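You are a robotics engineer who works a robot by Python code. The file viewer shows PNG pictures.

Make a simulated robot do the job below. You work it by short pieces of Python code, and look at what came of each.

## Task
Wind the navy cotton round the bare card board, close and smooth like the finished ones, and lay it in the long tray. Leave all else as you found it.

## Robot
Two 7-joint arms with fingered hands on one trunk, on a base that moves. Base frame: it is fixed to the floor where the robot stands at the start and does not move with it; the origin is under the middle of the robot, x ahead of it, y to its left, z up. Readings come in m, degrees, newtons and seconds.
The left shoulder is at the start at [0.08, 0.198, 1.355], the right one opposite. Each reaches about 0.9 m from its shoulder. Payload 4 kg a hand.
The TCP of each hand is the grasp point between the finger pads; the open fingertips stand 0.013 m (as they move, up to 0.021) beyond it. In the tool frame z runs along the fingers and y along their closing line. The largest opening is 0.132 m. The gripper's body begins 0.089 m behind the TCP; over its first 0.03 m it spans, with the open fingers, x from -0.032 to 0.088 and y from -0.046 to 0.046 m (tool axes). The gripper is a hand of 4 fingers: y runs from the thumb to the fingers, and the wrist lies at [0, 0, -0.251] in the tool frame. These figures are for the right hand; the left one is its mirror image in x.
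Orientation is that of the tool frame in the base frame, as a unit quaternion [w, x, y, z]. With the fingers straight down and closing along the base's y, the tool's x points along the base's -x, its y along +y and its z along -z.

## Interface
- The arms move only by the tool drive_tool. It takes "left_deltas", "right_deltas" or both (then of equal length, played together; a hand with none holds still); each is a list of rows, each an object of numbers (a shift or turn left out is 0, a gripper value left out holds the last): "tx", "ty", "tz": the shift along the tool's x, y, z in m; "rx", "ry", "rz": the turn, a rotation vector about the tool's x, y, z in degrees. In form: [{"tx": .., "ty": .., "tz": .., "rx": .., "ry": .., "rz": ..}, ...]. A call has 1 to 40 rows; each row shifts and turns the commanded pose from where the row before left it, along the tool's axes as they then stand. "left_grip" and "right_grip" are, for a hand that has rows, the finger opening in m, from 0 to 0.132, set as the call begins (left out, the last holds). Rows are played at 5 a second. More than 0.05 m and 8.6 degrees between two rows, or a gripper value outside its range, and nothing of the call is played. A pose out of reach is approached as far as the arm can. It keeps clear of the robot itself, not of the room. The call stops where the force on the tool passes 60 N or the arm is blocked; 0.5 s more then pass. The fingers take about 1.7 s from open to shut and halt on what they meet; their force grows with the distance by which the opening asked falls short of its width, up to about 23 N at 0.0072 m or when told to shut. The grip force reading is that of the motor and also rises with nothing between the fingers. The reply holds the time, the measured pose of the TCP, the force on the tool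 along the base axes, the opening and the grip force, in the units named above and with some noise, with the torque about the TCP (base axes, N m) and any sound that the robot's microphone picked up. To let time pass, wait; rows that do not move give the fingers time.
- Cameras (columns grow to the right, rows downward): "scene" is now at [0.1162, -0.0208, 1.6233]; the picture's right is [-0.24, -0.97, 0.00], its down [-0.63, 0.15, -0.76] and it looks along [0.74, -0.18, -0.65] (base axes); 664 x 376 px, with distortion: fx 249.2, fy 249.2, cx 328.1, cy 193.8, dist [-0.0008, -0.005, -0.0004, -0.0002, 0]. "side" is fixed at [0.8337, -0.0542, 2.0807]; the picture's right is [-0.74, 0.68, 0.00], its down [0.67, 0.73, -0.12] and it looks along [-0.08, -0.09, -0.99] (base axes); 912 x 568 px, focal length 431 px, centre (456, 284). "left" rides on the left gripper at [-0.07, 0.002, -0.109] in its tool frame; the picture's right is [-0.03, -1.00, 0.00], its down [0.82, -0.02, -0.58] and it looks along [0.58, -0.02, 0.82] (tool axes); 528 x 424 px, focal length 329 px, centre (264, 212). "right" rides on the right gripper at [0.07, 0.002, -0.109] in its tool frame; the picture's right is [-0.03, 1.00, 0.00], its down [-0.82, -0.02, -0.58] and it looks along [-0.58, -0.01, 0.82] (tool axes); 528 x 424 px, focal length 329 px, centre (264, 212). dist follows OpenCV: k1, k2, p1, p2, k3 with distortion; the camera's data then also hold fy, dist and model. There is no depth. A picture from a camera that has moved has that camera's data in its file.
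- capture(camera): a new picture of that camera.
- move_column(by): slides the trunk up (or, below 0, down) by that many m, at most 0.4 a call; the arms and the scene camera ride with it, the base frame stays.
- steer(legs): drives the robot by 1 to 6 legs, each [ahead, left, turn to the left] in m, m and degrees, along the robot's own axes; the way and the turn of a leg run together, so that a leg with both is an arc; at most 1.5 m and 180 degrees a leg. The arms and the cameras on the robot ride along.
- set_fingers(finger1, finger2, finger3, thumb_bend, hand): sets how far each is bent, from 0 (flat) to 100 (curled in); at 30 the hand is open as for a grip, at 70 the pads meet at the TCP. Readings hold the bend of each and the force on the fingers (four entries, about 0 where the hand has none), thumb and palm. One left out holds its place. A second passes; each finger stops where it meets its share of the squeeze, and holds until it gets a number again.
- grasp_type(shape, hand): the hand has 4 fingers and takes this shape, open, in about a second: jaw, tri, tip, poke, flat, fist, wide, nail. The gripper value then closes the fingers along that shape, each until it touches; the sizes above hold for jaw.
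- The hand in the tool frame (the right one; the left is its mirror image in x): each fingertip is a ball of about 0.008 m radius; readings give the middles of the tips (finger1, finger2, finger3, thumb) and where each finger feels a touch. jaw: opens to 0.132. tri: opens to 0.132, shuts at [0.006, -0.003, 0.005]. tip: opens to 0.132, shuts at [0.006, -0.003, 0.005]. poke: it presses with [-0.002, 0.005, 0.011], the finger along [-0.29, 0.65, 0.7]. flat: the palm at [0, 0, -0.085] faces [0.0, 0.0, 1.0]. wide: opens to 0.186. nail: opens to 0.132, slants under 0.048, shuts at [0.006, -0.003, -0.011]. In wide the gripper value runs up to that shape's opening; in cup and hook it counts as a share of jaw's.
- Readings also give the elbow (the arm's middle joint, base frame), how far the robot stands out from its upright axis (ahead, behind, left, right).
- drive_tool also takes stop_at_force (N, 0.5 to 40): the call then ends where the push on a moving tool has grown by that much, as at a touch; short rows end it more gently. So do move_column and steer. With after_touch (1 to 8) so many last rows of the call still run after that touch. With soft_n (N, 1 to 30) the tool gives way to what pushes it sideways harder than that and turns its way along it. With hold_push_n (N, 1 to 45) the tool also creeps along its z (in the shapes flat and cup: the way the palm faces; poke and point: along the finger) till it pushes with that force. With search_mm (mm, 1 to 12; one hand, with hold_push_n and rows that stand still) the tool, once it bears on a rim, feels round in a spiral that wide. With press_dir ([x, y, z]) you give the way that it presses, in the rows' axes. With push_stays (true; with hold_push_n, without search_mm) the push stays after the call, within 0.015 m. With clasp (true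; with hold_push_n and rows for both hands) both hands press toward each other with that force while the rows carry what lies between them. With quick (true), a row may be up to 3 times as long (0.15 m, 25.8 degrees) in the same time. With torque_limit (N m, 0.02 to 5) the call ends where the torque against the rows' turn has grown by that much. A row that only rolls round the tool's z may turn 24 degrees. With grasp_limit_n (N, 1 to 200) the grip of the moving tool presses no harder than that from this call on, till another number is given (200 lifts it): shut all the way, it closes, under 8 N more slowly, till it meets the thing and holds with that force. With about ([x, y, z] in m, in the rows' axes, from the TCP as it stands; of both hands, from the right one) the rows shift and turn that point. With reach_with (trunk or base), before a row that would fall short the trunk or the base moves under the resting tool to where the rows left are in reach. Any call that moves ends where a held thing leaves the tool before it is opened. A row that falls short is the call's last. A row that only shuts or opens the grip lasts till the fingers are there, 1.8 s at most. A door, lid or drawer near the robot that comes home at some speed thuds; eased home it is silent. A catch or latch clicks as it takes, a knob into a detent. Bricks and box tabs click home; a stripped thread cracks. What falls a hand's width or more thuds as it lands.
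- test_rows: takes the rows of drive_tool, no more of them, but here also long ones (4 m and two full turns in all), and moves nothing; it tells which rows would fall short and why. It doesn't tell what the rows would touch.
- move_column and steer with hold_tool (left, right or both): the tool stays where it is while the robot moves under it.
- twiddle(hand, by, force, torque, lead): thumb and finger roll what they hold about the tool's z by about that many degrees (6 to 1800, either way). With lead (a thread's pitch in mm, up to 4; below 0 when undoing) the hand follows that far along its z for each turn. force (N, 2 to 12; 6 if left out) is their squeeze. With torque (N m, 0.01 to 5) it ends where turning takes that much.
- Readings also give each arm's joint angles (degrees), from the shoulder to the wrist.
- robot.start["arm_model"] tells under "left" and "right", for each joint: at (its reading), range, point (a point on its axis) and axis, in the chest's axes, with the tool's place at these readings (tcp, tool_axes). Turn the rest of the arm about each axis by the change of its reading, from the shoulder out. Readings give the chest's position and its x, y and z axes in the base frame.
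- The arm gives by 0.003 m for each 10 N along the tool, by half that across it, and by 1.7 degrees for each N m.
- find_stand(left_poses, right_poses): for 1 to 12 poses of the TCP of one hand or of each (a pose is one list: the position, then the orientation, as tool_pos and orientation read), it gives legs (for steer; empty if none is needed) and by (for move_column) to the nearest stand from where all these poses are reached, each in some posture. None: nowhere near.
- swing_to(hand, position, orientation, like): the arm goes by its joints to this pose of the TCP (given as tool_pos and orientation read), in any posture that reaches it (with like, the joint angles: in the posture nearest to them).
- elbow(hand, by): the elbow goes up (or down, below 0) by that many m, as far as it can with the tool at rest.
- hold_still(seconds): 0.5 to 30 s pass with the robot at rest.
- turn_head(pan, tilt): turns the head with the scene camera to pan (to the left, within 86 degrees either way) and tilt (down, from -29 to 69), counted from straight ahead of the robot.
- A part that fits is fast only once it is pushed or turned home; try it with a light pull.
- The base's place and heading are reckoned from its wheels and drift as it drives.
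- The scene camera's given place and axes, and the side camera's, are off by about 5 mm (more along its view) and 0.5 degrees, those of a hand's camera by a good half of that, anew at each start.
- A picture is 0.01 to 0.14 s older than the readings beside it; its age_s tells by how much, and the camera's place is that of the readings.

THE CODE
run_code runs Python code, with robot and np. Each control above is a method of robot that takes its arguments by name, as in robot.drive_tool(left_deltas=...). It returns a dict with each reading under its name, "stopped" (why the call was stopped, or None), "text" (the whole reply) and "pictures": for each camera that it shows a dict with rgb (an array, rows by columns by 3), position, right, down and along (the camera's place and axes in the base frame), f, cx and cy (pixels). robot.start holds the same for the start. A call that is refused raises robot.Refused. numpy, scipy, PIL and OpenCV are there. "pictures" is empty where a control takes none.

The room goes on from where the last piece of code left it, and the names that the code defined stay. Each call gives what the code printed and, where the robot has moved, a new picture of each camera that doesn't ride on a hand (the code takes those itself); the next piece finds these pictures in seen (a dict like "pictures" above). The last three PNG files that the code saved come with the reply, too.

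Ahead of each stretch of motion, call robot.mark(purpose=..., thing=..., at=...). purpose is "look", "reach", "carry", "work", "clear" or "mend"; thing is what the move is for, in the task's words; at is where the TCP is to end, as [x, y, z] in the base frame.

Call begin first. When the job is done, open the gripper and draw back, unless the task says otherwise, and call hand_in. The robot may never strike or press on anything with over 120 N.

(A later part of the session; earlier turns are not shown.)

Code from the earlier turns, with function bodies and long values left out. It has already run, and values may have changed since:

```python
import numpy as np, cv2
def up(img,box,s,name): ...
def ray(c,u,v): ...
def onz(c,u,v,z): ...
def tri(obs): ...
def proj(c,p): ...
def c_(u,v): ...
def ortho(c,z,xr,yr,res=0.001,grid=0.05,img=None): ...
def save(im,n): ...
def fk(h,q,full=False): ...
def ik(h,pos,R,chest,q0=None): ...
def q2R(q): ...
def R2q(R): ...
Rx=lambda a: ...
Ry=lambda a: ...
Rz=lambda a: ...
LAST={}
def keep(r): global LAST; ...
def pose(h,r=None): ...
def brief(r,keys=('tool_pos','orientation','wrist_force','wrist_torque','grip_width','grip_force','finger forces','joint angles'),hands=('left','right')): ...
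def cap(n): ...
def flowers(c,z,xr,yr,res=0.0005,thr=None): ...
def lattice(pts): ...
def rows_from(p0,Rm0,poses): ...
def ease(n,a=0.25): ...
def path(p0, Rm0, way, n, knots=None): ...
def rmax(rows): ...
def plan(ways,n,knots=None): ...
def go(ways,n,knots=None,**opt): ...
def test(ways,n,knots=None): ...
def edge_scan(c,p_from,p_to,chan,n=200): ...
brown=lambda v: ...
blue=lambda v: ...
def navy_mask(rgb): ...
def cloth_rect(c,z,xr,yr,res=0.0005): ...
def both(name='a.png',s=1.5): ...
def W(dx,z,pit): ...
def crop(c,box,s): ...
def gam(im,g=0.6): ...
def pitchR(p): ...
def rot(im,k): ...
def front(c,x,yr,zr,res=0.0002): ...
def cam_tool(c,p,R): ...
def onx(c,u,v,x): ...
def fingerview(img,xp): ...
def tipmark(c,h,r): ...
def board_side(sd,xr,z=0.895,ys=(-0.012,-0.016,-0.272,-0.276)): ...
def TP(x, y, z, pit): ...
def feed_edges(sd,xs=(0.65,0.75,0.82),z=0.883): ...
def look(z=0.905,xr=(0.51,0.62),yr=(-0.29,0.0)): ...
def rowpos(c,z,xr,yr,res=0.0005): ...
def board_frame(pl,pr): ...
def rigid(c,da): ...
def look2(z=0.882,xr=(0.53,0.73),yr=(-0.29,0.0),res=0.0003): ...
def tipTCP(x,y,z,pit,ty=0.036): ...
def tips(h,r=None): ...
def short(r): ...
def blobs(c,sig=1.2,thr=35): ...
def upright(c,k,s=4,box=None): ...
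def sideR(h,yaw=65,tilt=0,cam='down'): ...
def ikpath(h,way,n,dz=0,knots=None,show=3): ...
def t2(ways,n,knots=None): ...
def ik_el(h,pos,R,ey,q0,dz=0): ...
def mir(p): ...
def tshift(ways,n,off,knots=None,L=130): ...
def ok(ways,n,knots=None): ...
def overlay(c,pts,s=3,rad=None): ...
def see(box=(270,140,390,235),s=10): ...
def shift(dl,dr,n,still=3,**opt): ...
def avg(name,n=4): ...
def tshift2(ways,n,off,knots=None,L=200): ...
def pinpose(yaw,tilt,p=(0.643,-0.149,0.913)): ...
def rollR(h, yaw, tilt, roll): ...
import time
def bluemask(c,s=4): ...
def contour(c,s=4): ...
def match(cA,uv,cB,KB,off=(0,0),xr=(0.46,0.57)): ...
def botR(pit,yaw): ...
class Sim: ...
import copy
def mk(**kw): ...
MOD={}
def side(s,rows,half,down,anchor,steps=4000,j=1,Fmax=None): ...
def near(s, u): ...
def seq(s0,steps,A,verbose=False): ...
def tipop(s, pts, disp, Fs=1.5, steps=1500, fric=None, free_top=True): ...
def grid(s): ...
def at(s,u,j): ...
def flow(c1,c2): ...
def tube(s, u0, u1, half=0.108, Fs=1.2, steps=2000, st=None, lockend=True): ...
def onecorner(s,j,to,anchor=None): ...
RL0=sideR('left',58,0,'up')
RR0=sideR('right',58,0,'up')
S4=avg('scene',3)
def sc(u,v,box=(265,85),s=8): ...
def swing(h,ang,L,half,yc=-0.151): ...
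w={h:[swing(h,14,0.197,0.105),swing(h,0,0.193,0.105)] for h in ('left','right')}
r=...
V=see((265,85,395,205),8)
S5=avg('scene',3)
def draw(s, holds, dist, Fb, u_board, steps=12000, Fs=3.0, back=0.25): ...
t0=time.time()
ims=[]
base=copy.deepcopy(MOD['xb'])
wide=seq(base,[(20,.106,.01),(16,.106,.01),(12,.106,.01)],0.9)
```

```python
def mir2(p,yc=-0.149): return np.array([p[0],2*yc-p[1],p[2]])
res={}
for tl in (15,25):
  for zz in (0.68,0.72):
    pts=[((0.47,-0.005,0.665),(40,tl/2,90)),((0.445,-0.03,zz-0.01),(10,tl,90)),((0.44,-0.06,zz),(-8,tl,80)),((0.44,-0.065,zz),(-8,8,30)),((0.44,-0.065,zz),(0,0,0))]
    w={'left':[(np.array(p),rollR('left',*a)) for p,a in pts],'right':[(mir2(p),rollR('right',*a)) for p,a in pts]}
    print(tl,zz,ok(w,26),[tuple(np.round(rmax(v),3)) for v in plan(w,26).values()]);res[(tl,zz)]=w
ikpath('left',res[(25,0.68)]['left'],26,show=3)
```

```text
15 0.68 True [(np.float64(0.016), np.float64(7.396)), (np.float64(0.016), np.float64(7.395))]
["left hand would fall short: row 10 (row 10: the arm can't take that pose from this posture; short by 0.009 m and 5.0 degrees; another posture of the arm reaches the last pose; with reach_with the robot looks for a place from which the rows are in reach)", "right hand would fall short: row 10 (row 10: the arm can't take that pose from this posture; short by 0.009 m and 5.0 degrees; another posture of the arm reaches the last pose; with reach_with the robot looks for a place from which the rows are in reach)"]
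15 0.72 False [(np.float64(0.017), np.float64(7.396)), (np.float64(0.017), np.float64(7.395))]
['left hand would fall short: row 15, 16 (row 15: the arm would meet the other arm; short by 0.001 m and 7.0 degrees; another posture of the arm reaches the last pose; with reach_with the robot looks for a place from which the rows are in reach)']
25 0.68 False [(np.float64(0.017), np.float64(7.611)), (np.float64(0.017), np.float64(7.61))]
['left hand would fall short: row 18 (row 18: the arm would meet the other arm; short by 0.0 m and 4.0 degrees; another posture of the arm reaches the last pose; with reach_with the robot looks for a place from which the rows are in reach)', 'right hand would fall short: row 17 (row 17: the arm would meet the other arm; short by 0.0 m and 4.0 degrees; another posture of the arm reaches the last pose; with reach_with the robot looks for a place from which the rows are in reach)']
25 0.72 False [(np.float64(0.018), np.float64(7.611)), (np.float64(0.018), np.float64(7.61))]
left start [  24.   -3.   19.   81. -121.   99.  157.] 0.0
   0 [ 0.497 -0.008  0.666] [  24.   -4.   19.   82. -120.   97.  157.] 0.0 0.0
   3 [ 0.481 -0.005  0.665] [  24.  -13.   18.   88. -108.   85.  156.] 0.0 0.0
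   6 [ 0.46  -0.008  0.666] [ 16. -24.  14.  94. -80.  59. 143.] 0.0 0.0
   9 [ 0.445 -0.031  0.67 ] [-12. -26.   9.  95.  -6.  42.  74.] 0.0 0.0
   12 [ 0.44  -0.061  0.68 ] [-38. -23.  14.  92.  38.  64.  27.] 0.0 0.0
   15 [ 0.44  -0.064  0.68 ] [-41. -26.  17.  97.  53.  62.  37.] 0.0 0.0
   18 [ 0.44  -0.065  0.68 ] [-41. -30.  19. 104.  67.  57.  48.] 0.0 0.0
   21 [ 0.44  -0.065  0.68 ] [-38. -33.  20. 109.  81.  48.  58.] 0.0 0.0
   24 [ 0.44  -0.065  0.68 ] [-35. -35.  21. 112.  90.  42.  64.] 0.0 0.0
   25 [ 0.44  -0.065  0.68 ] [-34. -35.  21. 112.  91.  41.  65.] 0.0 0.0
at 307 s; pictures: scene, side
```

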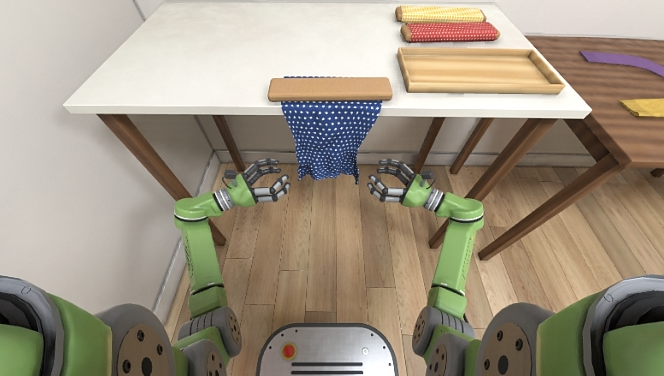

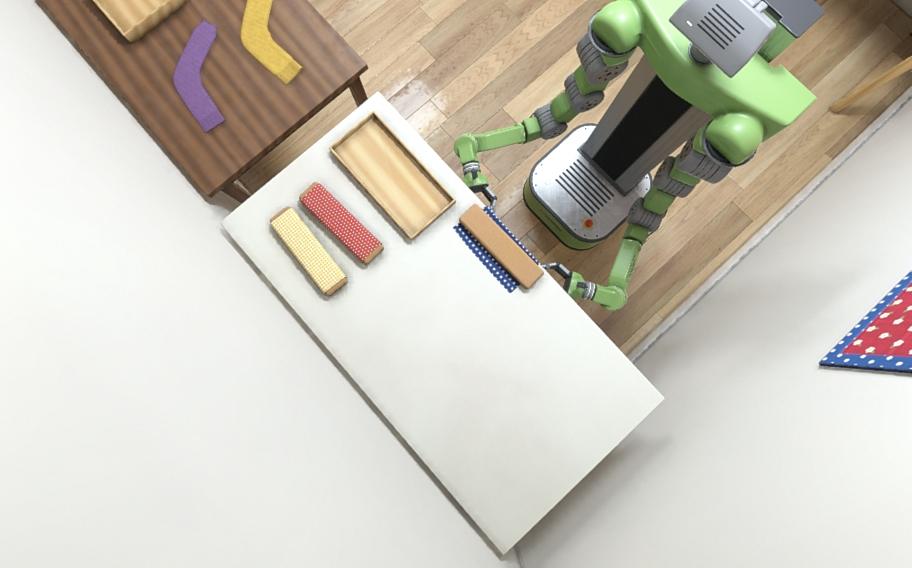

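```python
import inspect
print(res[(15,0.68)])
brief(LAST) if 0 else None
print(LAST.keys())
```

```text
{'left': [(array([ 0.47 , -0.005,  0.665]), array([[ 0.1   ,  0.6428,  0.7595],
       [-0.0839,  0.766 , -0.6373],
       [-0.9914,  0.    ,  0.1305]])), (array([ 0.445, -0.03 ,  0.67 ]), array([[ 0.2549,  0.1736,  0.9513],
       [-0.0449,  0.9848, -0.1677],
       [-0.9659,  0.    ,  0.2588]])), (array([ 0.44, -0.06,  0.68]), array([[ 0.2766, -0.0926,  0.9565],
       [-0.1365,  0.9815,  0.1344],
       [-0.9513, -0.1677,  0.2588]])), (array([ 0.44 , -0.065,  0.68 ]), array([[ 0.1894,  0.0498,  0.9806],
       [-0.8479,  0.5119,  0.1378],
       [-0.4951, -0.8576,  0.1392]])), (array([ 0.44 , -0.065,  0.68 ]), array([[ 0.,  0.,  1.],
       [-1.,  0.,  0.],
       [-0., -1.,  0.]]))], 'right': [(array([ 0.47 , -0.293,  0.665]), array([[-0.1   ,  0.6428,  0.7595],
       [-0.0839, -0.766 ,  0.6373],
       [ 0.9914,  0.    ,  0.1305]])), (array([ 0.445, -0.268,  0.67 ]), array([[-0.2549,  0.1736,  0.9513],
       [-0.0449, -0.9848,  0.1677],
       [ 0.9659,  0.    ,  0.2588]])), (array([ 0.44 , -0.238,  0.68 ]), array([[-0.2766, -0.0926,  0.9565],
       [-0.1365, -0.9815, -0.1344],
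       [ 0.9513, -0.1677,  0.2588]])), (array([ 0.44 , -0.233,  0.68 ]), array([[-0.1894,  0.0498,  0.9806],
       [-0.8479, -0.5119, -0.1378],
       [ 0.4951, -0.8576,  0.1392]])), (array([ 0.44 , -0.233,  0.68 ]), array([[ 0.,  0.,  1.],
       [-1., -0.,  0.],
       [ 0., -1.,  0.]]))]}
dict_keys(['stopped', 'text', 'time_s', 'left_tool_pos', 'left_orientation', 'left_wrist_force', 'left_wrist_torque', 'left_grip_width', 'left_grip_force', 'left_shape', 'left_bend', 'left_finger forces', 'left_fingertips', 'left_joint angles', 'left_elbow', 'right_tool_pos', 'right_orientation', 'right_wrist_force', 'right_wrist_torque', 'right_grip_width', 'right_grip_force', 'right_shape', 'right_bend', 'right_finger forces', 'right_fingertips', 'right_joint angles', 'right_elbow', "left joints allow a turn about the tool's z of", "right joints allow a turn about the tool's z of", 'trunk travel left (down, up)', 'robot x, y, heading', 'stands out', 'chest position', 'chest axes', 'head pan, tilt', 'pictures'])
at 307 s; pictures: none, as the robot has not moved
```

```python
brief(LAST)
print(LAST['trunk travel left (down, up)'], LAST['head pan, tilt'])
d=cap('side');s=cap('scene')
save(cv2.resize(d['rgb'],None,fx=1.5,fy=1.5,interpolation=cv2.INTER_CUBIC),'a.png')
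save(cv2.resize(s['rgb'],None,fx=2,fy=2,interpolation=cv2.INTER_CUBIC),'b.png')
both('c.png',1.5)
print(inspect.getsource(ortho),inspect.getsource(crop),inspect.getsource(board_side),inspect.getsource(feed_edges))
```

```text
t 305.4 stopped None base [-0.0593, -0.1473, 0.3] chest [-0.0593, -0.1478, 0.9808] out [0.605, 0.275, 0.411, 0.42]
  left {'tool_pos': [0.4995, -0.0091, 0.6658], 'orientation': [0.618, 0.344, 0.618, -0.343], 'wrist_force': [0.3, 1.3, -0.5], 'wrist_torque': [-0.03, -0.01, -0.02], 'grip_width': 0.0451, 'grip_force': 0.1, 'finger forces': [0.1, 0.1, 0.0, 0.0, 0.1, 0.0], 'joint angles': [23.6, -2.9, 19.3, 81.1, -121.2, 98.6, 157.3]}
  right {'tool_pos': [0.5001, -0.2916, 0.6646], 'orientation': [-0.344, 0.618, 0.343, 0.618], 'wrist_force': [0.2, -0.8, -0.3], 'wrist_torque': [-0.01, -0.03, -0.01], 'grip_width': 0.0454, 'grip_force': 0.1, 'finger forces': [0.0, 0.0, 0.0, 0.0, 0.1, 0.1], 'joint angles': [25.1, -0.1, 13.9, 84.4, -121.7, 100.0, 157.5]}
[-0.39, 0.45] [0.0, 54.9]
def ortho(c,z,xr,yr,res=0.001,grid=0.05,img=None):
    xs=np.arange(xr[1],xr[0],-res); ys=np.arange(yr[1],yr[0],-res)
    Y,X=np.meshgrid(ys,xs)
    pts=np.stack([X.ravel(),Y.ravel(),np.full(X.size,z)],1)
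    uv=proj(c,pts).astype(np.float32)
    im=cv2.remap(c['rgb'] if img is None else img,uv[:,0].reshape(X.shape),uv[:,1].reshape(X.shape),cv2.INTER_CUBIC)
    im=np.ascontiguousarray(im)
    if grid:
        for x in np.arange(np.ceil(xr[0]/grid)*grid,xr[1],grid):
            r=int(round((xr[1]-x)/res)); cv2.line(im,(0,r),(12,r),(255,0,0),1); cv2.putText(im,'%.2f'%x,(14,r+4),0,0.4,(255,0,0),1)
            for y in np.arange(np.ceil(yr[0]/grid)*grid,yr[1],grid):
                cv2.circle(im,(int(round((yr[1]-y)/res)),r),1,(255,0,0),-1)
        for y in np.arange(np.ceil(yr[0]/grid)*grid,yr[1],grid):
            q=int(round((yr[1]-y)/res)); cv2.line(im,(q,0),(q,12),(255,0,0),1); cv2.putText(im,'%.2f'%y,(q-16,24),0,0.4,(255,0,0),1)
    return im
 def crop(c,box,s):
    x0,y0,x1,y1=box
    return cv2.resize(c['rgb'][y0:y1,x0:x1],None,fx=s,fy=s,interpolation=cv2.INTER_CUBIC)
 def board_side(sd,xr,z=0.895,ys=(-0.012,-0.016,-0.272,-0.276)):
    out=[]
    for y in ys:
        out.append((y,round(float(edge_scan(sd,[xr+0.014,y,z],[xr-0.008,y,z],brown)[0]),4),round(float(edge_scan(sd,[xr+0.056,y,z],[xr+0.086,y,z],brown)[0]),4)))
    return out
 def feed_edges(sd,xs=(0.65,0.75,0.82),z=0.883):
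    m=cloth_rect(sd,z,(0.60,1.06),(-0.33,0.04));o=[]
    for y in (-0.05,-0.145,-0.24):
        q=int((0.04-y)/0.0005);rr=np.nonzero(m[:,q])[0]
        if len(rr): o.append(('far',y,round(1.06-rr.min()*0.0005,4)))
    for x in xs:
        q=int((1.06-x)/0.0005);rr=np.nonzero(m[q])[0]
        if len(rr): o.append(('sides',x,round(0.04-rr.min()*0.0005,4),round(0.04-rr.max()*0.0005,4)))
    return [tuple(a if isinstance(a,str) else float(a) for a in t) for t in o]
at 307 s; pictures: a.png, b.png, c.png
```

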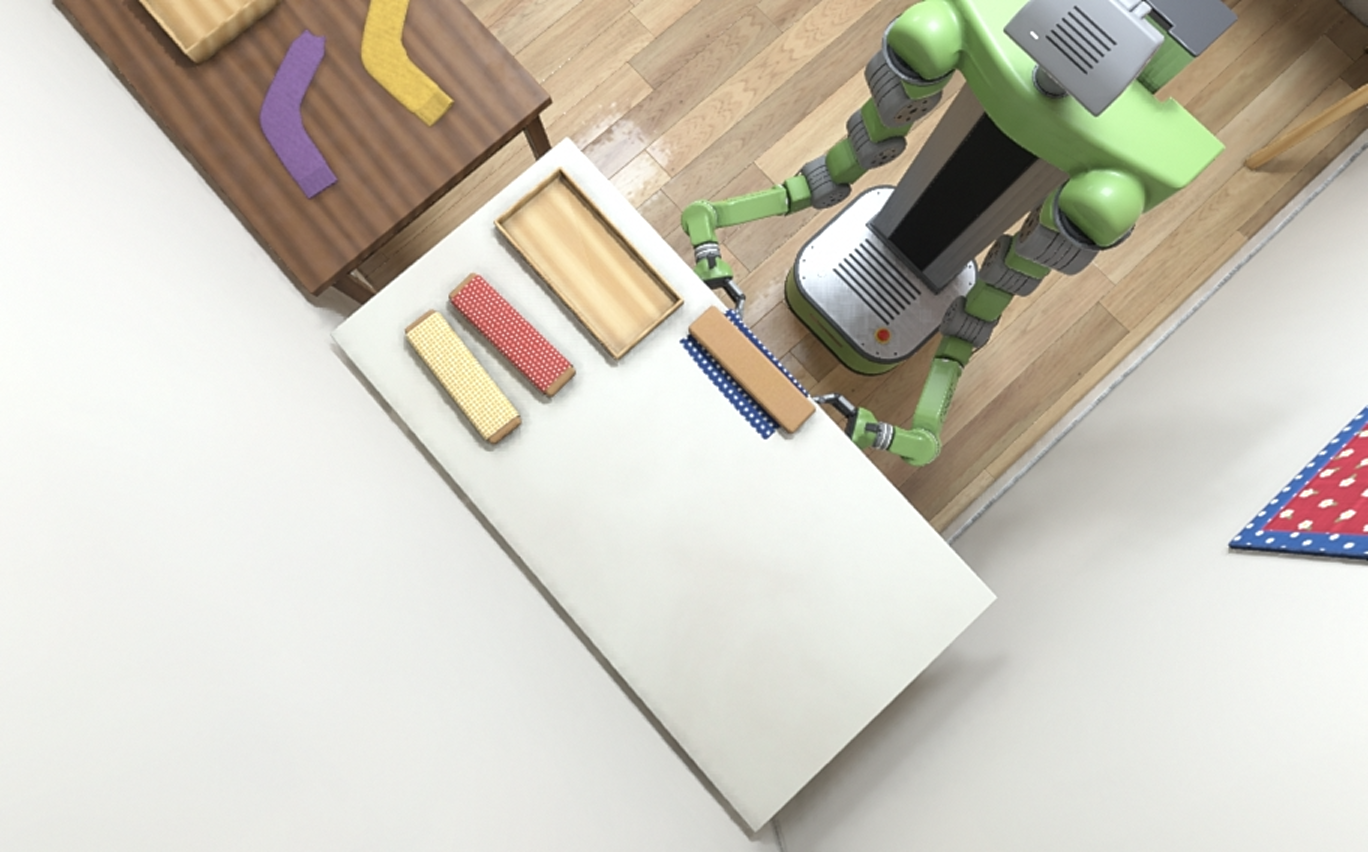

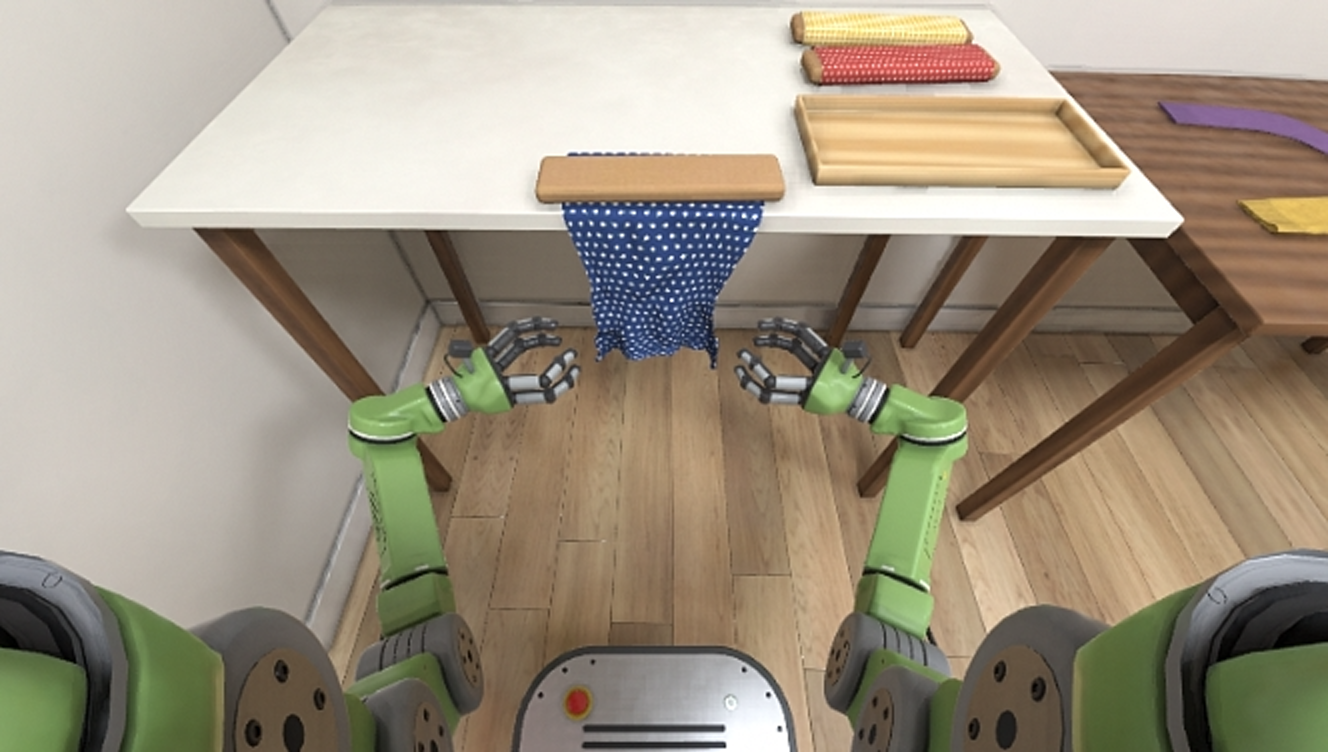

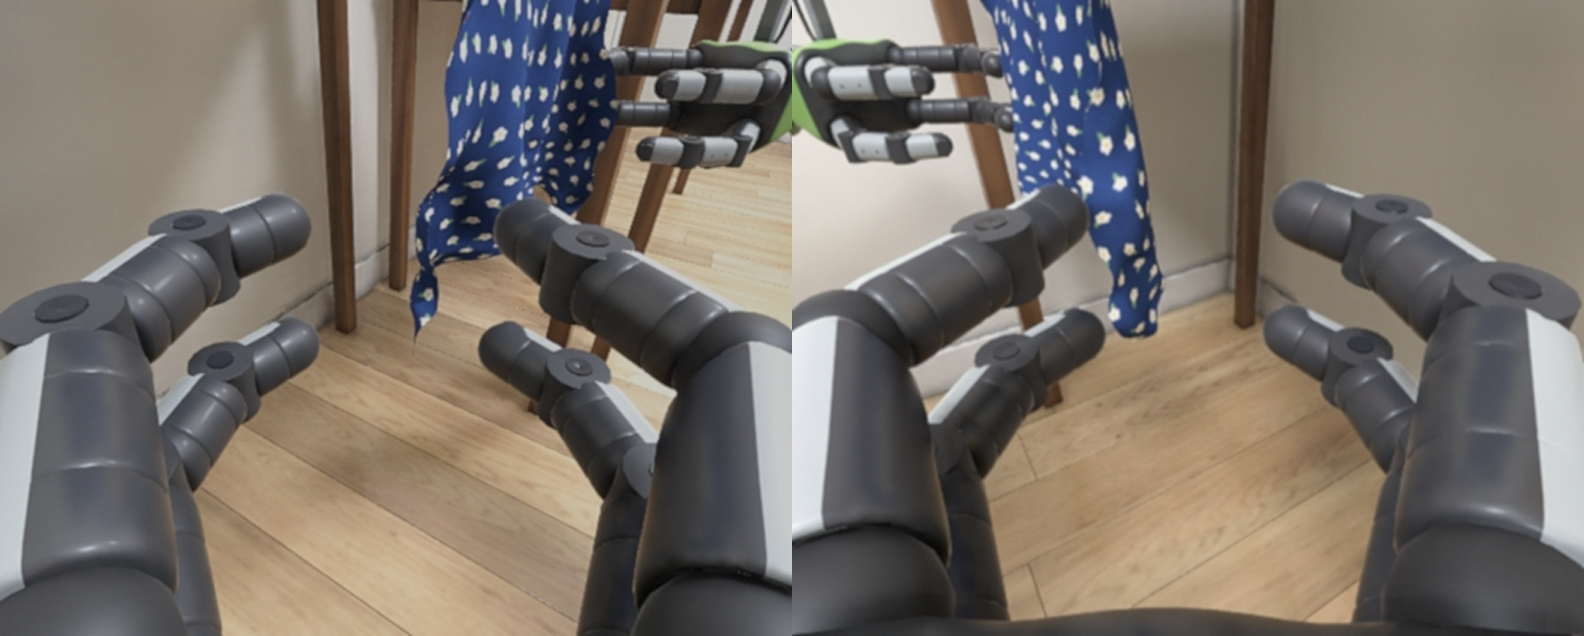

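```python
w=res[(15,0.68)]
robot.mark(purpose='clear',thing='navy cotton',at=[0.44,-0.065,1.056])
if ok(w,26):
    r=go(w,26);brief(r)
    if r['stopped'] is None:
        r=keep(robot.move_column(by=0.376));brief(r)
```

```text
t 313.8 stopped None base [-0.0593, -0.1473, 0.3] chest [-0.0615, -0.1483, 0.9839] out [0.519, 0.275, 0.322, 0.331]
  left {'tool_pos': [0.4412, -0.0653, 0.6787], 'orientation': [-0.499, 0.5, -0.5, 0.5], 'wrist_force': [0.1, 0.3, -0.2], 'wrist_torque': [-0.01, 0.02, -0.05], 'grip_width': 0.0454, 'grip_force': 0.1, 'finger forces': [0.0, 0.0, 0.0, 0.0, 0.0, 0.0], 'joint angles': [-34.1, -27.7, 8.1, 119.3, 93.6, 40.9, 62.4]}
  right {'tool_pos': [0.4401, -0.234, 0.6809], 'orientation': [-0.497, 0.502, -0.5, 0.501], 'wrist_force': [0.3, 0.3, 0.1], 'wrist_torque': [-0.01, 0.0, 0.03], 'grip_width': 0.0454, 'grip_force': 0.0, 'finger forces': [0.0, 0.0, 0.1, 0.0, 0.0, 0.0], 'joint angles': [-33.3, -35.1, 20.4, 112.9, 92.1, 40.1, 64.5]}
t 318.9 stopped None base [-0.0593, -0.1473, 0.3] chest [-0.0602, -0.1486, 1.3566] out [0.519, 0.275, 0.322, 0.333]
  left {'tool_pos': [0.4412, -0.0643, 1.0541], 'orientation': [-0.499, 0.5, -0.5, 0.5], 'wrist_force': [-0.1, -0.2, -0.9], 'wrist_torque': [0.01, 0.01, 0.0], 'grip_width': 0.0454, 'grip_force': 0.1, 'finger forces': [0.0, 0.0, 0.0, 0.0, 0.0, 0.1], 'joint angles': [-34.2, -27.1, 7.1, 120.2, 94.2, 41.1, 61.6]}
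  right {'tool_pos': [0.4403, -0.233, 1.0555], 'orientation': [-0.497, 0.502, -0.5, 0.501], 'wrist_force': [-0.2, 0.3, 1.0], 'wrist_torque': [-0.01, 0.0, 0.0], 'grip_width': 0.0454, 'grip_force': 0.0, 'finger forces': [0.0, 0.1, 0.1, 0.1, 0.0, 0.0], 'joint angles': [-33.4, -36.7, 23.4, 111.4, 91.7, 40.1, 64.8]}
at 319 s; pictures: scene, side
```

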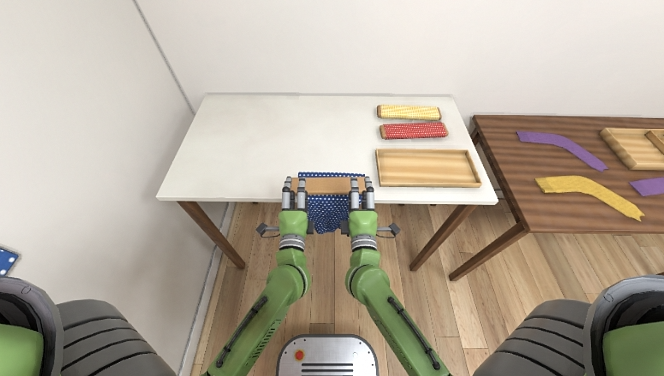

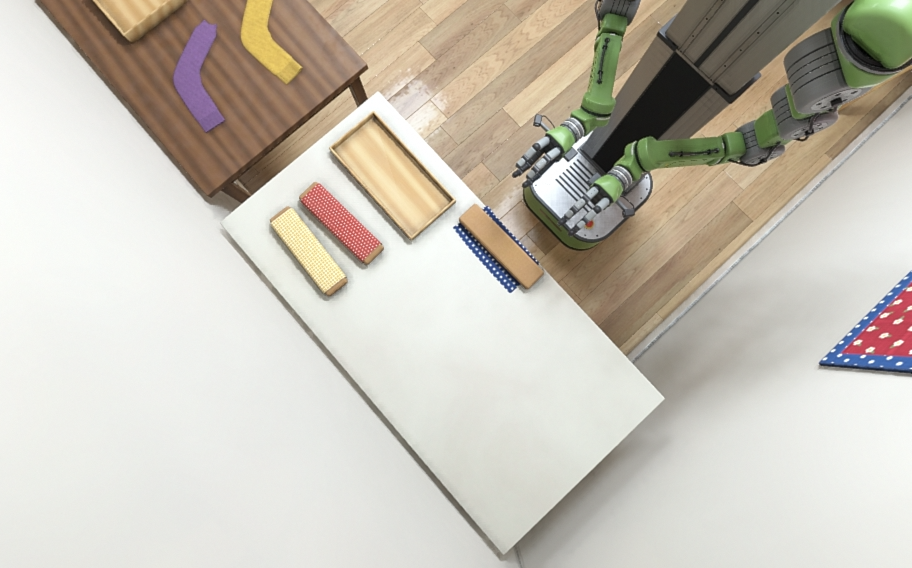

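```python
def reach(h,pos,R,chest,seeds=None):
    best=None
    for q0 in (seeds or [None,LAST[h+'_joint angles']]):
        q,e1,e2=ik(h,np.array(pos,float),R,np.array(chest,float),q0)
        if best is None or e1+e2<best[1]+best[2]: best=(np.round(q),round(e1,1),round(e2,1))
    return best
for bx,cz in ((0.054,1.357),(0.054,1.25),(0.054,1.15),(0.09,1.357),(0.09,1.25),(0.12,1.357),(0.18,1.357)):
    ch=(bx,-0.148,cz)
    print(bx,cz)
    for pit in (-8,-18):
        p,R=tipTCP(0.80,-0.055,0.8905,pit,0.058);print('  drag',pit,np.round(p,3),reach('left',p,R,ch))
    print('  carry',reach('left',(0.745,0.0,0.899),pitchR(0),ch))
    print('  scoop',reach('left',(0.483,-0.095,0.912),pitchR(-90),ch),reach('left',(0.49,-0.095,0.83),pitchR(-90),ch))
```

```text
0.054 1.357
  drag -8 [ 0.857 -0.056  0.904] (array([ -9.,  72., -12.,  19., 159.,  70., -11.]), np.float64(38.2), np.float64(10.9))
  drag -18 [ 0.854 -0.056  0.913] (array([ -9.,  71., -12.,  19., 159.,  65.,  -8.]), np.float64(18.7), np.float64(5.1))
  carry (array([ -5.,  71., -12.,  19., 152.,  93., -24.]), np.float64(0.4), np.float64(0.1))
  scoop (array([-56., -22.,  -4.,  99.,  60.,  67.,  91.]), np.float64(0.0), np.float64(0.0)) (array([-54., -12.,  -9.,  78.,  49.,  71., 108.]), np.float64(0.0), np.float64(0.0))
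0.054 1.25
  drag -8 [ 0.857 -0.056  0.904] (array([ -9.,  81., -12.,  19., 154.,  85., -17.]), np.float64(24.2), np.float64(7.9))
  drag -18 [ 0.854 -0.056  0.913] (array([ -9.,  81., -12.,  19., 154.,  81., -14.]), np.float64(5.3), np.float64(1.7))
  carry (array([ -5.,  55.,  16.,  30., 136., 125., -40.]), np.float64(0.0), np.float64(0.0))
  scoop (array([-56., -50.,  38.,  97.,  69.,  65.,  77.]), np.float64(0.0), np.float64(0.0)) (array([-54., -43.,  36.,  79.,  60.,  65.,  93.]), np.float64(0.0), np.float64(0.0))
0.054 1.15
  drag -8 [ 0.857 -0.056  0.904] (array([ -9.,  90., -12.,  19., 149.,  98., -22.]), np.float64(20.0), np.float64(6.9))
  drag -18 [ 0.854 -0.056  0.913] (array([ -9.,  90., -12.,  19., 149.,  94., -19.]), np.float64(1.9), np.float64(0.6))
  carry (array([ -5.,  60.,  19.,  32., 122., 146., -54.]), np.float64(0.0), np.float64(0.0))
  scoop (array([-56., -51.,  39., 116.,  81.,  67.,  54.]), np.float64(0.0), np.float64(0.0)) (array([-54., -49.,  38., 101.,  73.,  63.,  73.]), np.float64(0.0), np.float64(0.0))
0.09 1.357
  drag -8 [ 0.857 -0.056  0.904] (array([ -9.,  72., -12.,  19., 157.,  76., -12.]), np.float64(20.9), np.float64(6.3))
  drag -18 [ 0.854 -0.056  0.913] (array([-10.,  71., -12.,  19., 157.,  71.,  -9.]), np.float64(1.2), np.float64(0.3))
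  carry (array([ -5.,  40.,  19.,  32., 143., 112., -32.]), np.float64(0.0), np.float64(0.0))
  scoop (array([-67., -25.,  -4., 101.,  60.,  80.,  86.]), np.float64(0.0), np.float64(0.0)) (array([-64., -32.,  29.,  55.,  50.,  83., 106.]), np.float64(0.0), np.float64(0.0))
0.09 1.25
  drag -8 [ 0.857 -0.056  0.904] (array([ -9.,  81., -12.,  19., 151.,  92., -19.]), np.float64(8.9), np.float64(3.0))
  drag -18 [ 0.854 -0.056  0.913] (array([-10.,  56.,  15.,  30., 147.,  99., -21.]), np.float64(0.0), np.float64(0.0))
  carry (array([ -5.,  39.,  29.,  39., 128., 137., -48.]), np.float64(0.0), np.float64(0.0))
  scoop (array([-67., -55.,  41.,  97.,  65.,  79.,  74.]), np.float64(0.0), np.float64(0.0)) (array([-64., -48.,  38.,  80.,  59.,  78.,  89.]), np.float64(0.0), np.float64(0.0))
0.12 1.357
  drag -8 [ 0.857 -0.056  0.904] (array([-10.,  72., -12.,  19., 156.,  81., -14.]), np.float64(7.6), np.float64(2.4))
  drag -18 [ 0.854 -0.056  0.913] (array([-10.,  44.,  16.,  31., 151.,  87., -15.]), np.float64(0.0), np.float64(0.0))
  carry (array([ -5.,  28.,  29.,  39., 139., 119., -36.]), np.float64(0.0), np.float64(0.0))
  scoop (array([-77., -27.,  -4., 102.,  58.,  93.,  81.]), np.float64(0.0), np.float64(0.0)) (array([-75., -16.,  -9.,  81.,  54.,  92.,  96.]), np.float64(0.0), np.float64(0.0))
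0.18 1.357
  drag -8 [ 0.857 -0.056  0.904] (array([-11.,  38.,  22.,  34., 146., 103., -22.]), np.float64(0.0), np.float64(0.0))
  drag -18 [ 0.854 -0.056  0.913] (array([-12.,  21.,  34.,  44., 146.,  99., -19.]), np.float64(0.0), np.float64(0.0))
  carry (array([ -6.,  10.,  42.,  51., 133., 129., -41.]), np.float64(0.0), np.float64(0.0))
  scoop (array([-101.,  -48.,   39.,   74.,   51.,  124.,   71.]), np.float64(0.0), np.float64(0.0)) (array([-98., -34.,  29.,  57.,  55., 119.,  88.]), np.float64(0.0), np.float64(0.0))
at 319 s; pictures: none, as the robot has not moved
```

```python
def tvirt(ways,bx,by=None,step=0.03,dz=0,L=220):
    # test a list of poses as if the base stood at bx,by
    b=LAST['robot x, y, heading'];off=np.array([b[0]-bx,0 if by is None else b[1]-by,dz]);kw={}
    for h,w in ways.items():
        p0,R0=pose(h);kw[h+'_deltas']=rows_from(p0,R0,[(np.array(p)+off,R) for p,R in w])
    t=robot.test_rows(**kw)['text']
    print(bx,'OK' if 'every row is in reach' in t else [l[:L] for l in t.split('\n') if 'fingertips' not in l])
yc=-0.122
for bx in (0.10,0.125,0.15,0.18):
    W={}
    for h,s in (('left',1),('right',-1)):
        W[h]=[tipTCP(0.626,-0.16+s*0.0925,0.92,-8,0.058),tipTCP(0.626,-0.16+s*0.0925,0.8905,-8,0.058),tipTCP(0.72,yc+s*0.0925,0.8905,-12,0.058),tipTCP(0.822,yc+s*0.0925,0.8905,-18,0.058),
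              ((0.765,yc+s*0.148,0.95),pitchR(0)),((0.765,yc+s*0.148,0.899),pitchR(0)),((0.615,yc+s*0.148,0.899),pitchR(0)),((0.615,yc+s*0.148,0.96),pitchR(0))]
    tvirt(W,bx)
    W={}
    for h,s in (('left',1),('right',-1)):
        W[h]=[((0.60,yc+s*0.148,0.98),pitchR(0)),((0.52,yc+s*0.08,0.96),pitchR(-50)),((0.49,yc+s*0.05,0.87),pitchR(-90)),((0.54,yc+s*0.05,0.86),pitchR(-90)),((0.483,yc+s*0.05,0.912),pitchR(-90)),((0.55,yc+s*0.05,0.97),pitchR(-45)),((0.62,yc+s*0.05,0.94),pitchR(10)),((0.66,yc+s*0.05,0.915),pitchR(30)),((0.69,yc+s*0.05,0.92),pitchR(30))]
    tvirt(W,bx)
sd=avg('side',4)
save(gam(ortho(sd,0.901,(0.50,0.95),(-0.42,0.05),res=0.0005,grid=0.05)),'a.png')
```

```text
0.1 ['left hand would fall short: row 4 (row 4: the arm is stretched; short by 0.012 m and 1.0 degrees; another posture of the arm reaches the last pose; with reach_with the robot looks for a place from which the rows are in r', 'right hand would fall short: row 4 (row 4: the arm is stretched; short by 0.02 m and 1.0 degrees; another posture of the arm reaches the last pose; with reach_with the robot looks for a place from which the rows are in r']
0.1 ['left hand would fall short: row 6, 8, 9 (row 6: the arm would meet the other arm; short by 0.055 m and 28.0 degrees; no clear posture reaches the last pose from here; it does with the base 0.1 m ahead and 0.0 to the left', 'right hand would fall short: row 8, 9 (row 8: the arm is stretched; short by 0.009 m and 3.0 degrees; no clear posture reaches the last pose from here; it does with the base 0.2 m ahead and 0.0 to the left; it does with ']
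0.125 OK
0.125 ['left hand would fall short: row 6, 9 (row 6: the arm would meet the other arm; short by 0.054 m and 28.0 degrees; the last pose is in reach with the trunk moved by -0.05 m; with reach_with the robot looks for a place fro', 'right hand would fall short: row 9 (row 9: the arm is stretched; short by 0.029 m and 0.0 degrees; the last pose is in reach with the trunk moved by -0.1 m; with reach_with the robot looks for a place from which the rows']
0.15 OK
0.15 ['left hand would fall short: row 6 (row 6: the arm would meet the other arm; short by 0.054 m and 28.0 degrees; another posture of the arm reaches the last pose; with reach_with the robot looks for a place from which the ']
0.18 OK
0.18 ['left hand would fall short: row 5, 6 (row 5: the arm would meet the other arm; short by 0.005 m and 0.0 degrees; another posture of the arm reaches the last pose; with reach_with the robot looks for a place from which th']
at 319 s; pictures: scene, side, a.png
```

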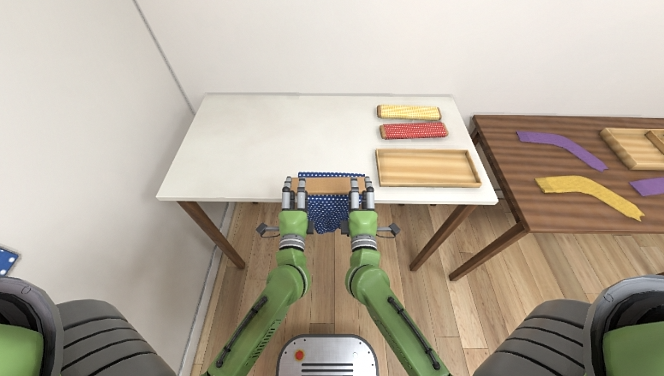

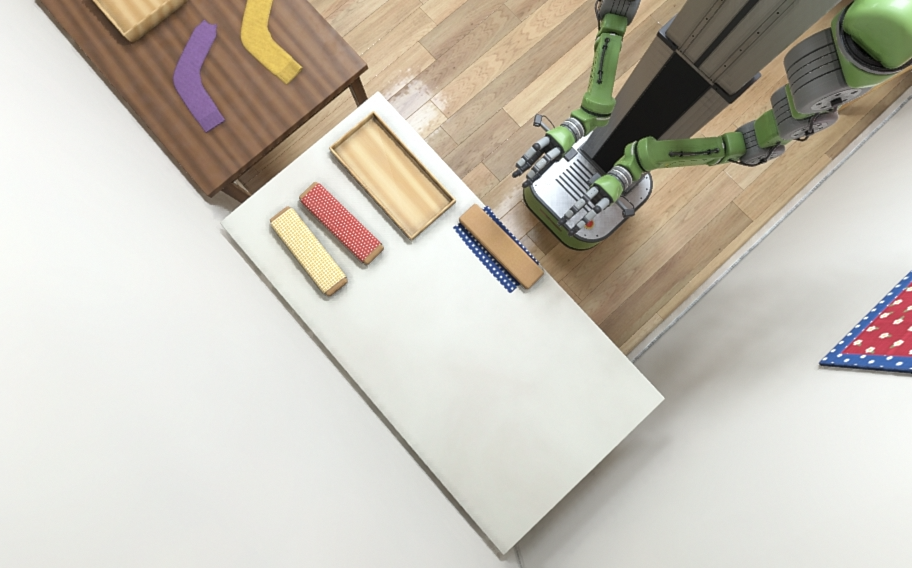

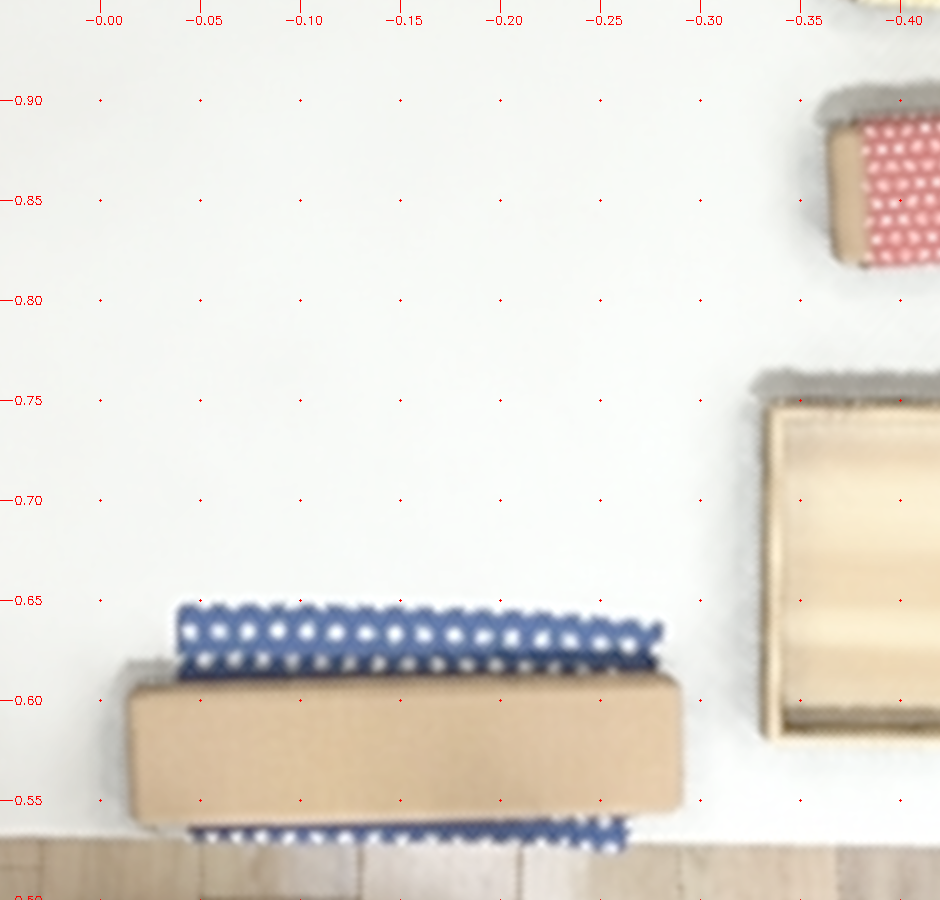

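```python
robot.mark(purpose='reach',thing='navy cotton',at=[0.684,-0.068,0.935])
r=keep(robot.steer(legs=[[0.21,0.019,-0.3]]));brief(r)
w={'left':[tipTCP(0.629,-0.070,0.925,-8,0.058)],'right':[tipTCP(0.624,-0.250,0.925,-8,0.058)]}
if ok(w,16):
    r=go(w,16,left_grip=0.10,right_grip=0.10);brief(r)
    print(np.round(tips('left'),4),np.round(tips('right'),4))
    V=look2(0.883,(0.55,0.70),(-0.31,0.0))
```

```text
t 321.2 stopped None base [0.1484, -0.1263, -0.2] chest [0.1507, -0.1283, 1.3562] out [0.521, 0.275, 0.322, 0.333]
  left {'tool_pos': [0.6523, -0.0484, 1.0538], 'orientation': [0.497, -0.5, 0.502, -0.5], 'wrist_force': [0.3, -0.1, -0.4], 'wrist_torque': [0.03, 0.0, -0.02], 'grip_width': 0.0454, 'grip_force': 0.0, 'finger forces': [0.1, 0.0, 0.0, 0.1, 0.0, 0.0], 'joint angles': [-34.1, -27.1, 7.2, 120.2, 94.3, 41.1, 61.4]}
  right {'tool_pos': [0.65, -0.2173, 1.0548], 'orientation': [-0.496, 0.5, -0.501, 0.503], 'wrist_force': [0.5, -0.7, 0.7], 'wrist_torque': [0.0, -0.01, 0.0], 'grip_width': 0.0454, 'grip_force': 0.1, 'finger forces': [0.0, 0.0, 0.1, 0.0, 0.1, 0.0], 'joint angles': [-33.4, -36.8, 23.4, 111.5, 91.9, 40.1, 64.7]}
t 325.0 stopped None base [0.1483, -0.1264, -0.2] chest [0.1509, -0.1286, 1.3562] out [0.609, 0.275, 0.283, 0.277]
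  left {'tool_pos': [0.6857, -0.0711, 0.9387], 'orientation': [0.052, -0.702, 0.708, -0.05], 'wrist_force': [-0.6, -0.8, 0.7], 'wrist_torque': [0.02, -0.01, 0.01], 'grip_width': 0.0978, 'grip_force': 0.0, 'finger forces': [0.1, 0.1, 0.0, 0.0, 0.0, 0.0], 'joint angles': [-18.4, 3.2, 40.1, 72.2, 125.0, 137.6, -35.1]}
  right {'tool_pos': [0.6796, -0.2506, 0.9406], 'orientation': [0.05, -0.703, 0.707, -0.051], 'wrist_force': [0.8, 0.2, -0.6], 'wrist_torque': [-0.02, 0.0, -0.04], 'grip_width': 0.0987, 'grip_force': 0.1, 'finger forces': [0.0, 0.0, 0.0, 0.0, 0.0, 0.1], 'joint angles': [-10.5, -12.0, 65.5, 56.2, 133.3, 127.1, -34.8]}
[[ 0.6288 -0.0527  0.9246]
 [ 0.6282 -0.0883  0.9256]
 [ 0.7435 -0.0894  0.9417]
 [ 0.7439 -0.0524  0.9419]] [[ 0.6226 -0.2676  0.9266]
 [ 0.6233 -0.2325  0.9259]
 [ 0.7386 -0.2325  0.9429]
 [ 0.7376 -0.2702  0.9438]]
at 325 s; pictures: scene, side, b.png, a.png
```

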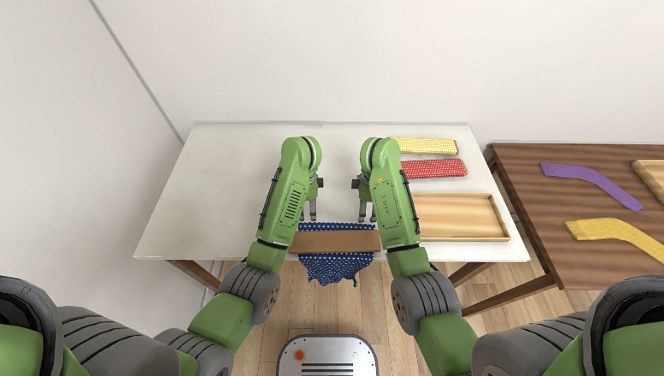

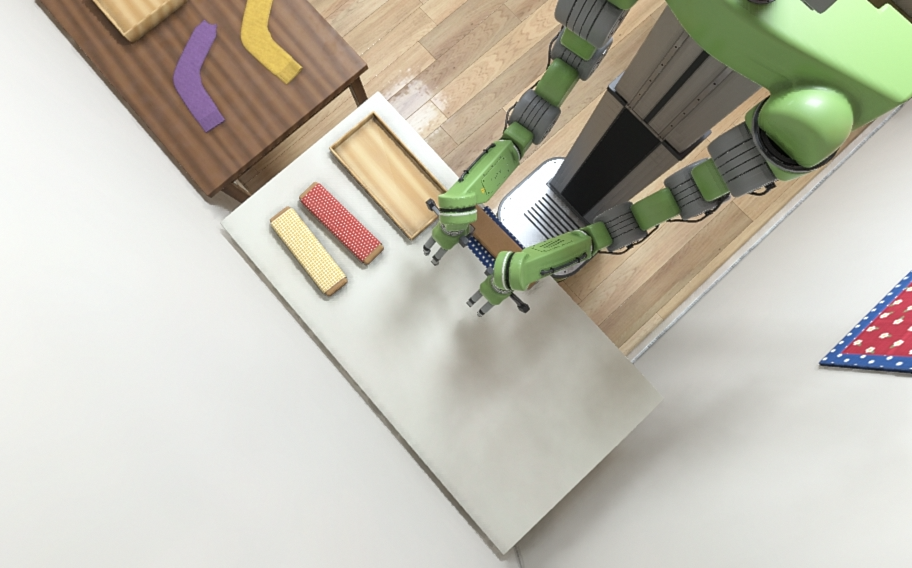

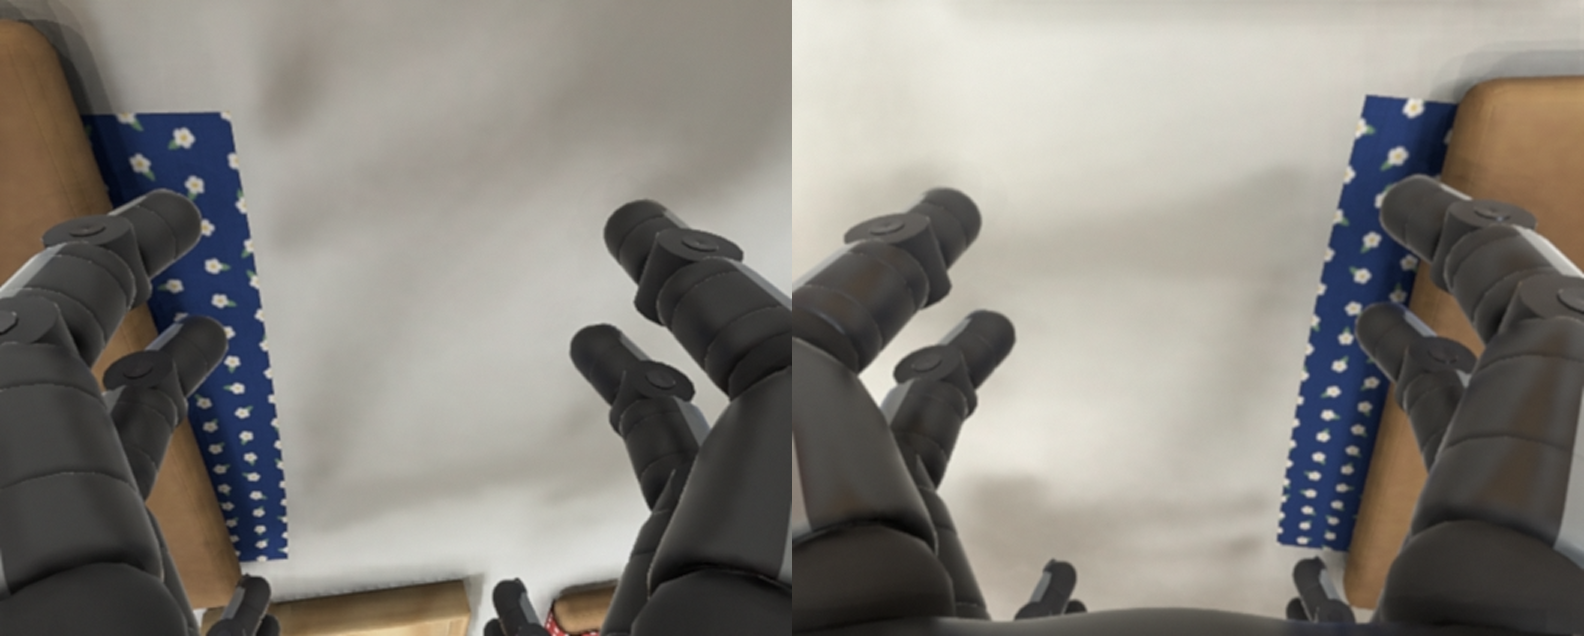

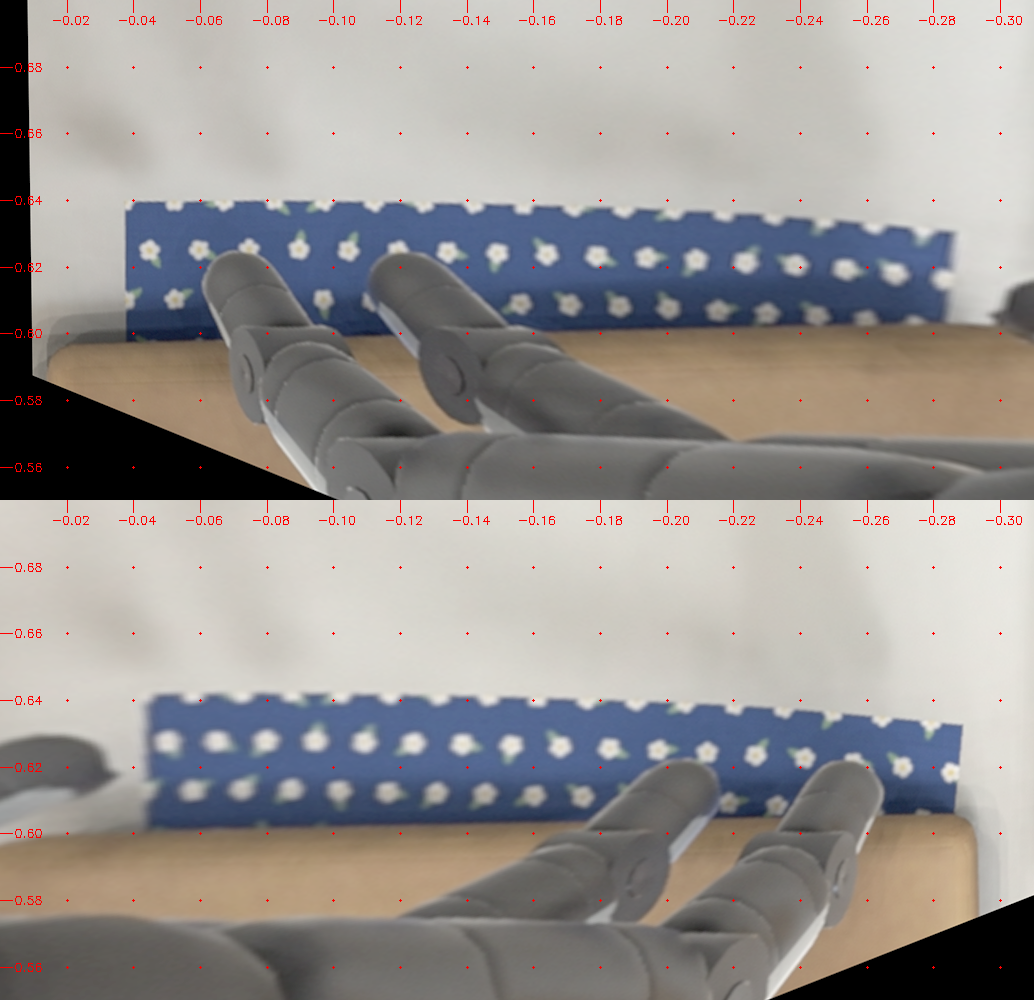

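```python
yL,yR=-0.162+0.074,-0.162-0.074
w={'left':[tipTCP(0.6285,yL,0.915,-8,0.058),tipTCP(0.6285,yL,0.8925,-8,0.058)],'right':[tipTCP(0.6255,yR,0.915,-8,0.058),tipTCP(0.6255,yR,0.8925,-8,0.058)]}
def dragway(x0,y0,dx,dy):
    return [tipTCP(x0+dx*0.25,y0+dy*0.6,0.8905,-8,0.058),tipTCP(x0+dx*0.5,y0+dy*0.97,0.8905,-8,0.058),tipTCP(x0+dx,y0+dy,0.8905,-8,0.058)]
W={'left':w['left']+dragway(0.6285,yL,0.13,0.037)+[tipTCP(0.825,yL+0.037,0.8905,-14,0.058)],'right':w['right']+dragway(0.6255,yR,0.136,0.037)+[tipTCP(0.828,yR+0.037,0.8905,-14,0.058)]}
print(ok(W,36),ok(w,8))
if ok(W,36) and ok(w,8):
    robot.mark(purpose='reach',thing='navy cotton',at=[0.686,yL,0.906])
    r=go(w,8);short(r)
    print(np.round(tips('left'),4),np.round(tips('right'),4))
    V=look2(0.883,(0.55,0.70),(-0.31,0.0))
```

```text
True True
t 327.0 stop None []
   left [0.6854, -0.0873, 0.9056] F [-0.1, -0.7, -0.6] w 0.0978 ff [0.0, 0.0, 0.1, 0.0, 0.0, 0.0]
   right [0.6823, -0.236, 0.9046] F [-0.5, -0.8, -0.7] w 0.0987 ff [0.0, 0.1, 0.0, 0.0, 0.0, 0.0]
[[ 0.6284 -0.0691  0.8916]
 [ 0.6279 -0.1047  0.8927]
 [ 0.7433 -0.1054  0.9086]
 [ 0.7436 -0.0684  0.9085]] [[ 0.625  -0.2524  0.8913]
 [ 0.626  -0.2173  0.8906]
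 [ 0.7415 -0.2185  0.9061]
 [ 0.7402 -0.2562  0.9071]]
at 327 s; pictures: scene, side, b.png, a.png
```

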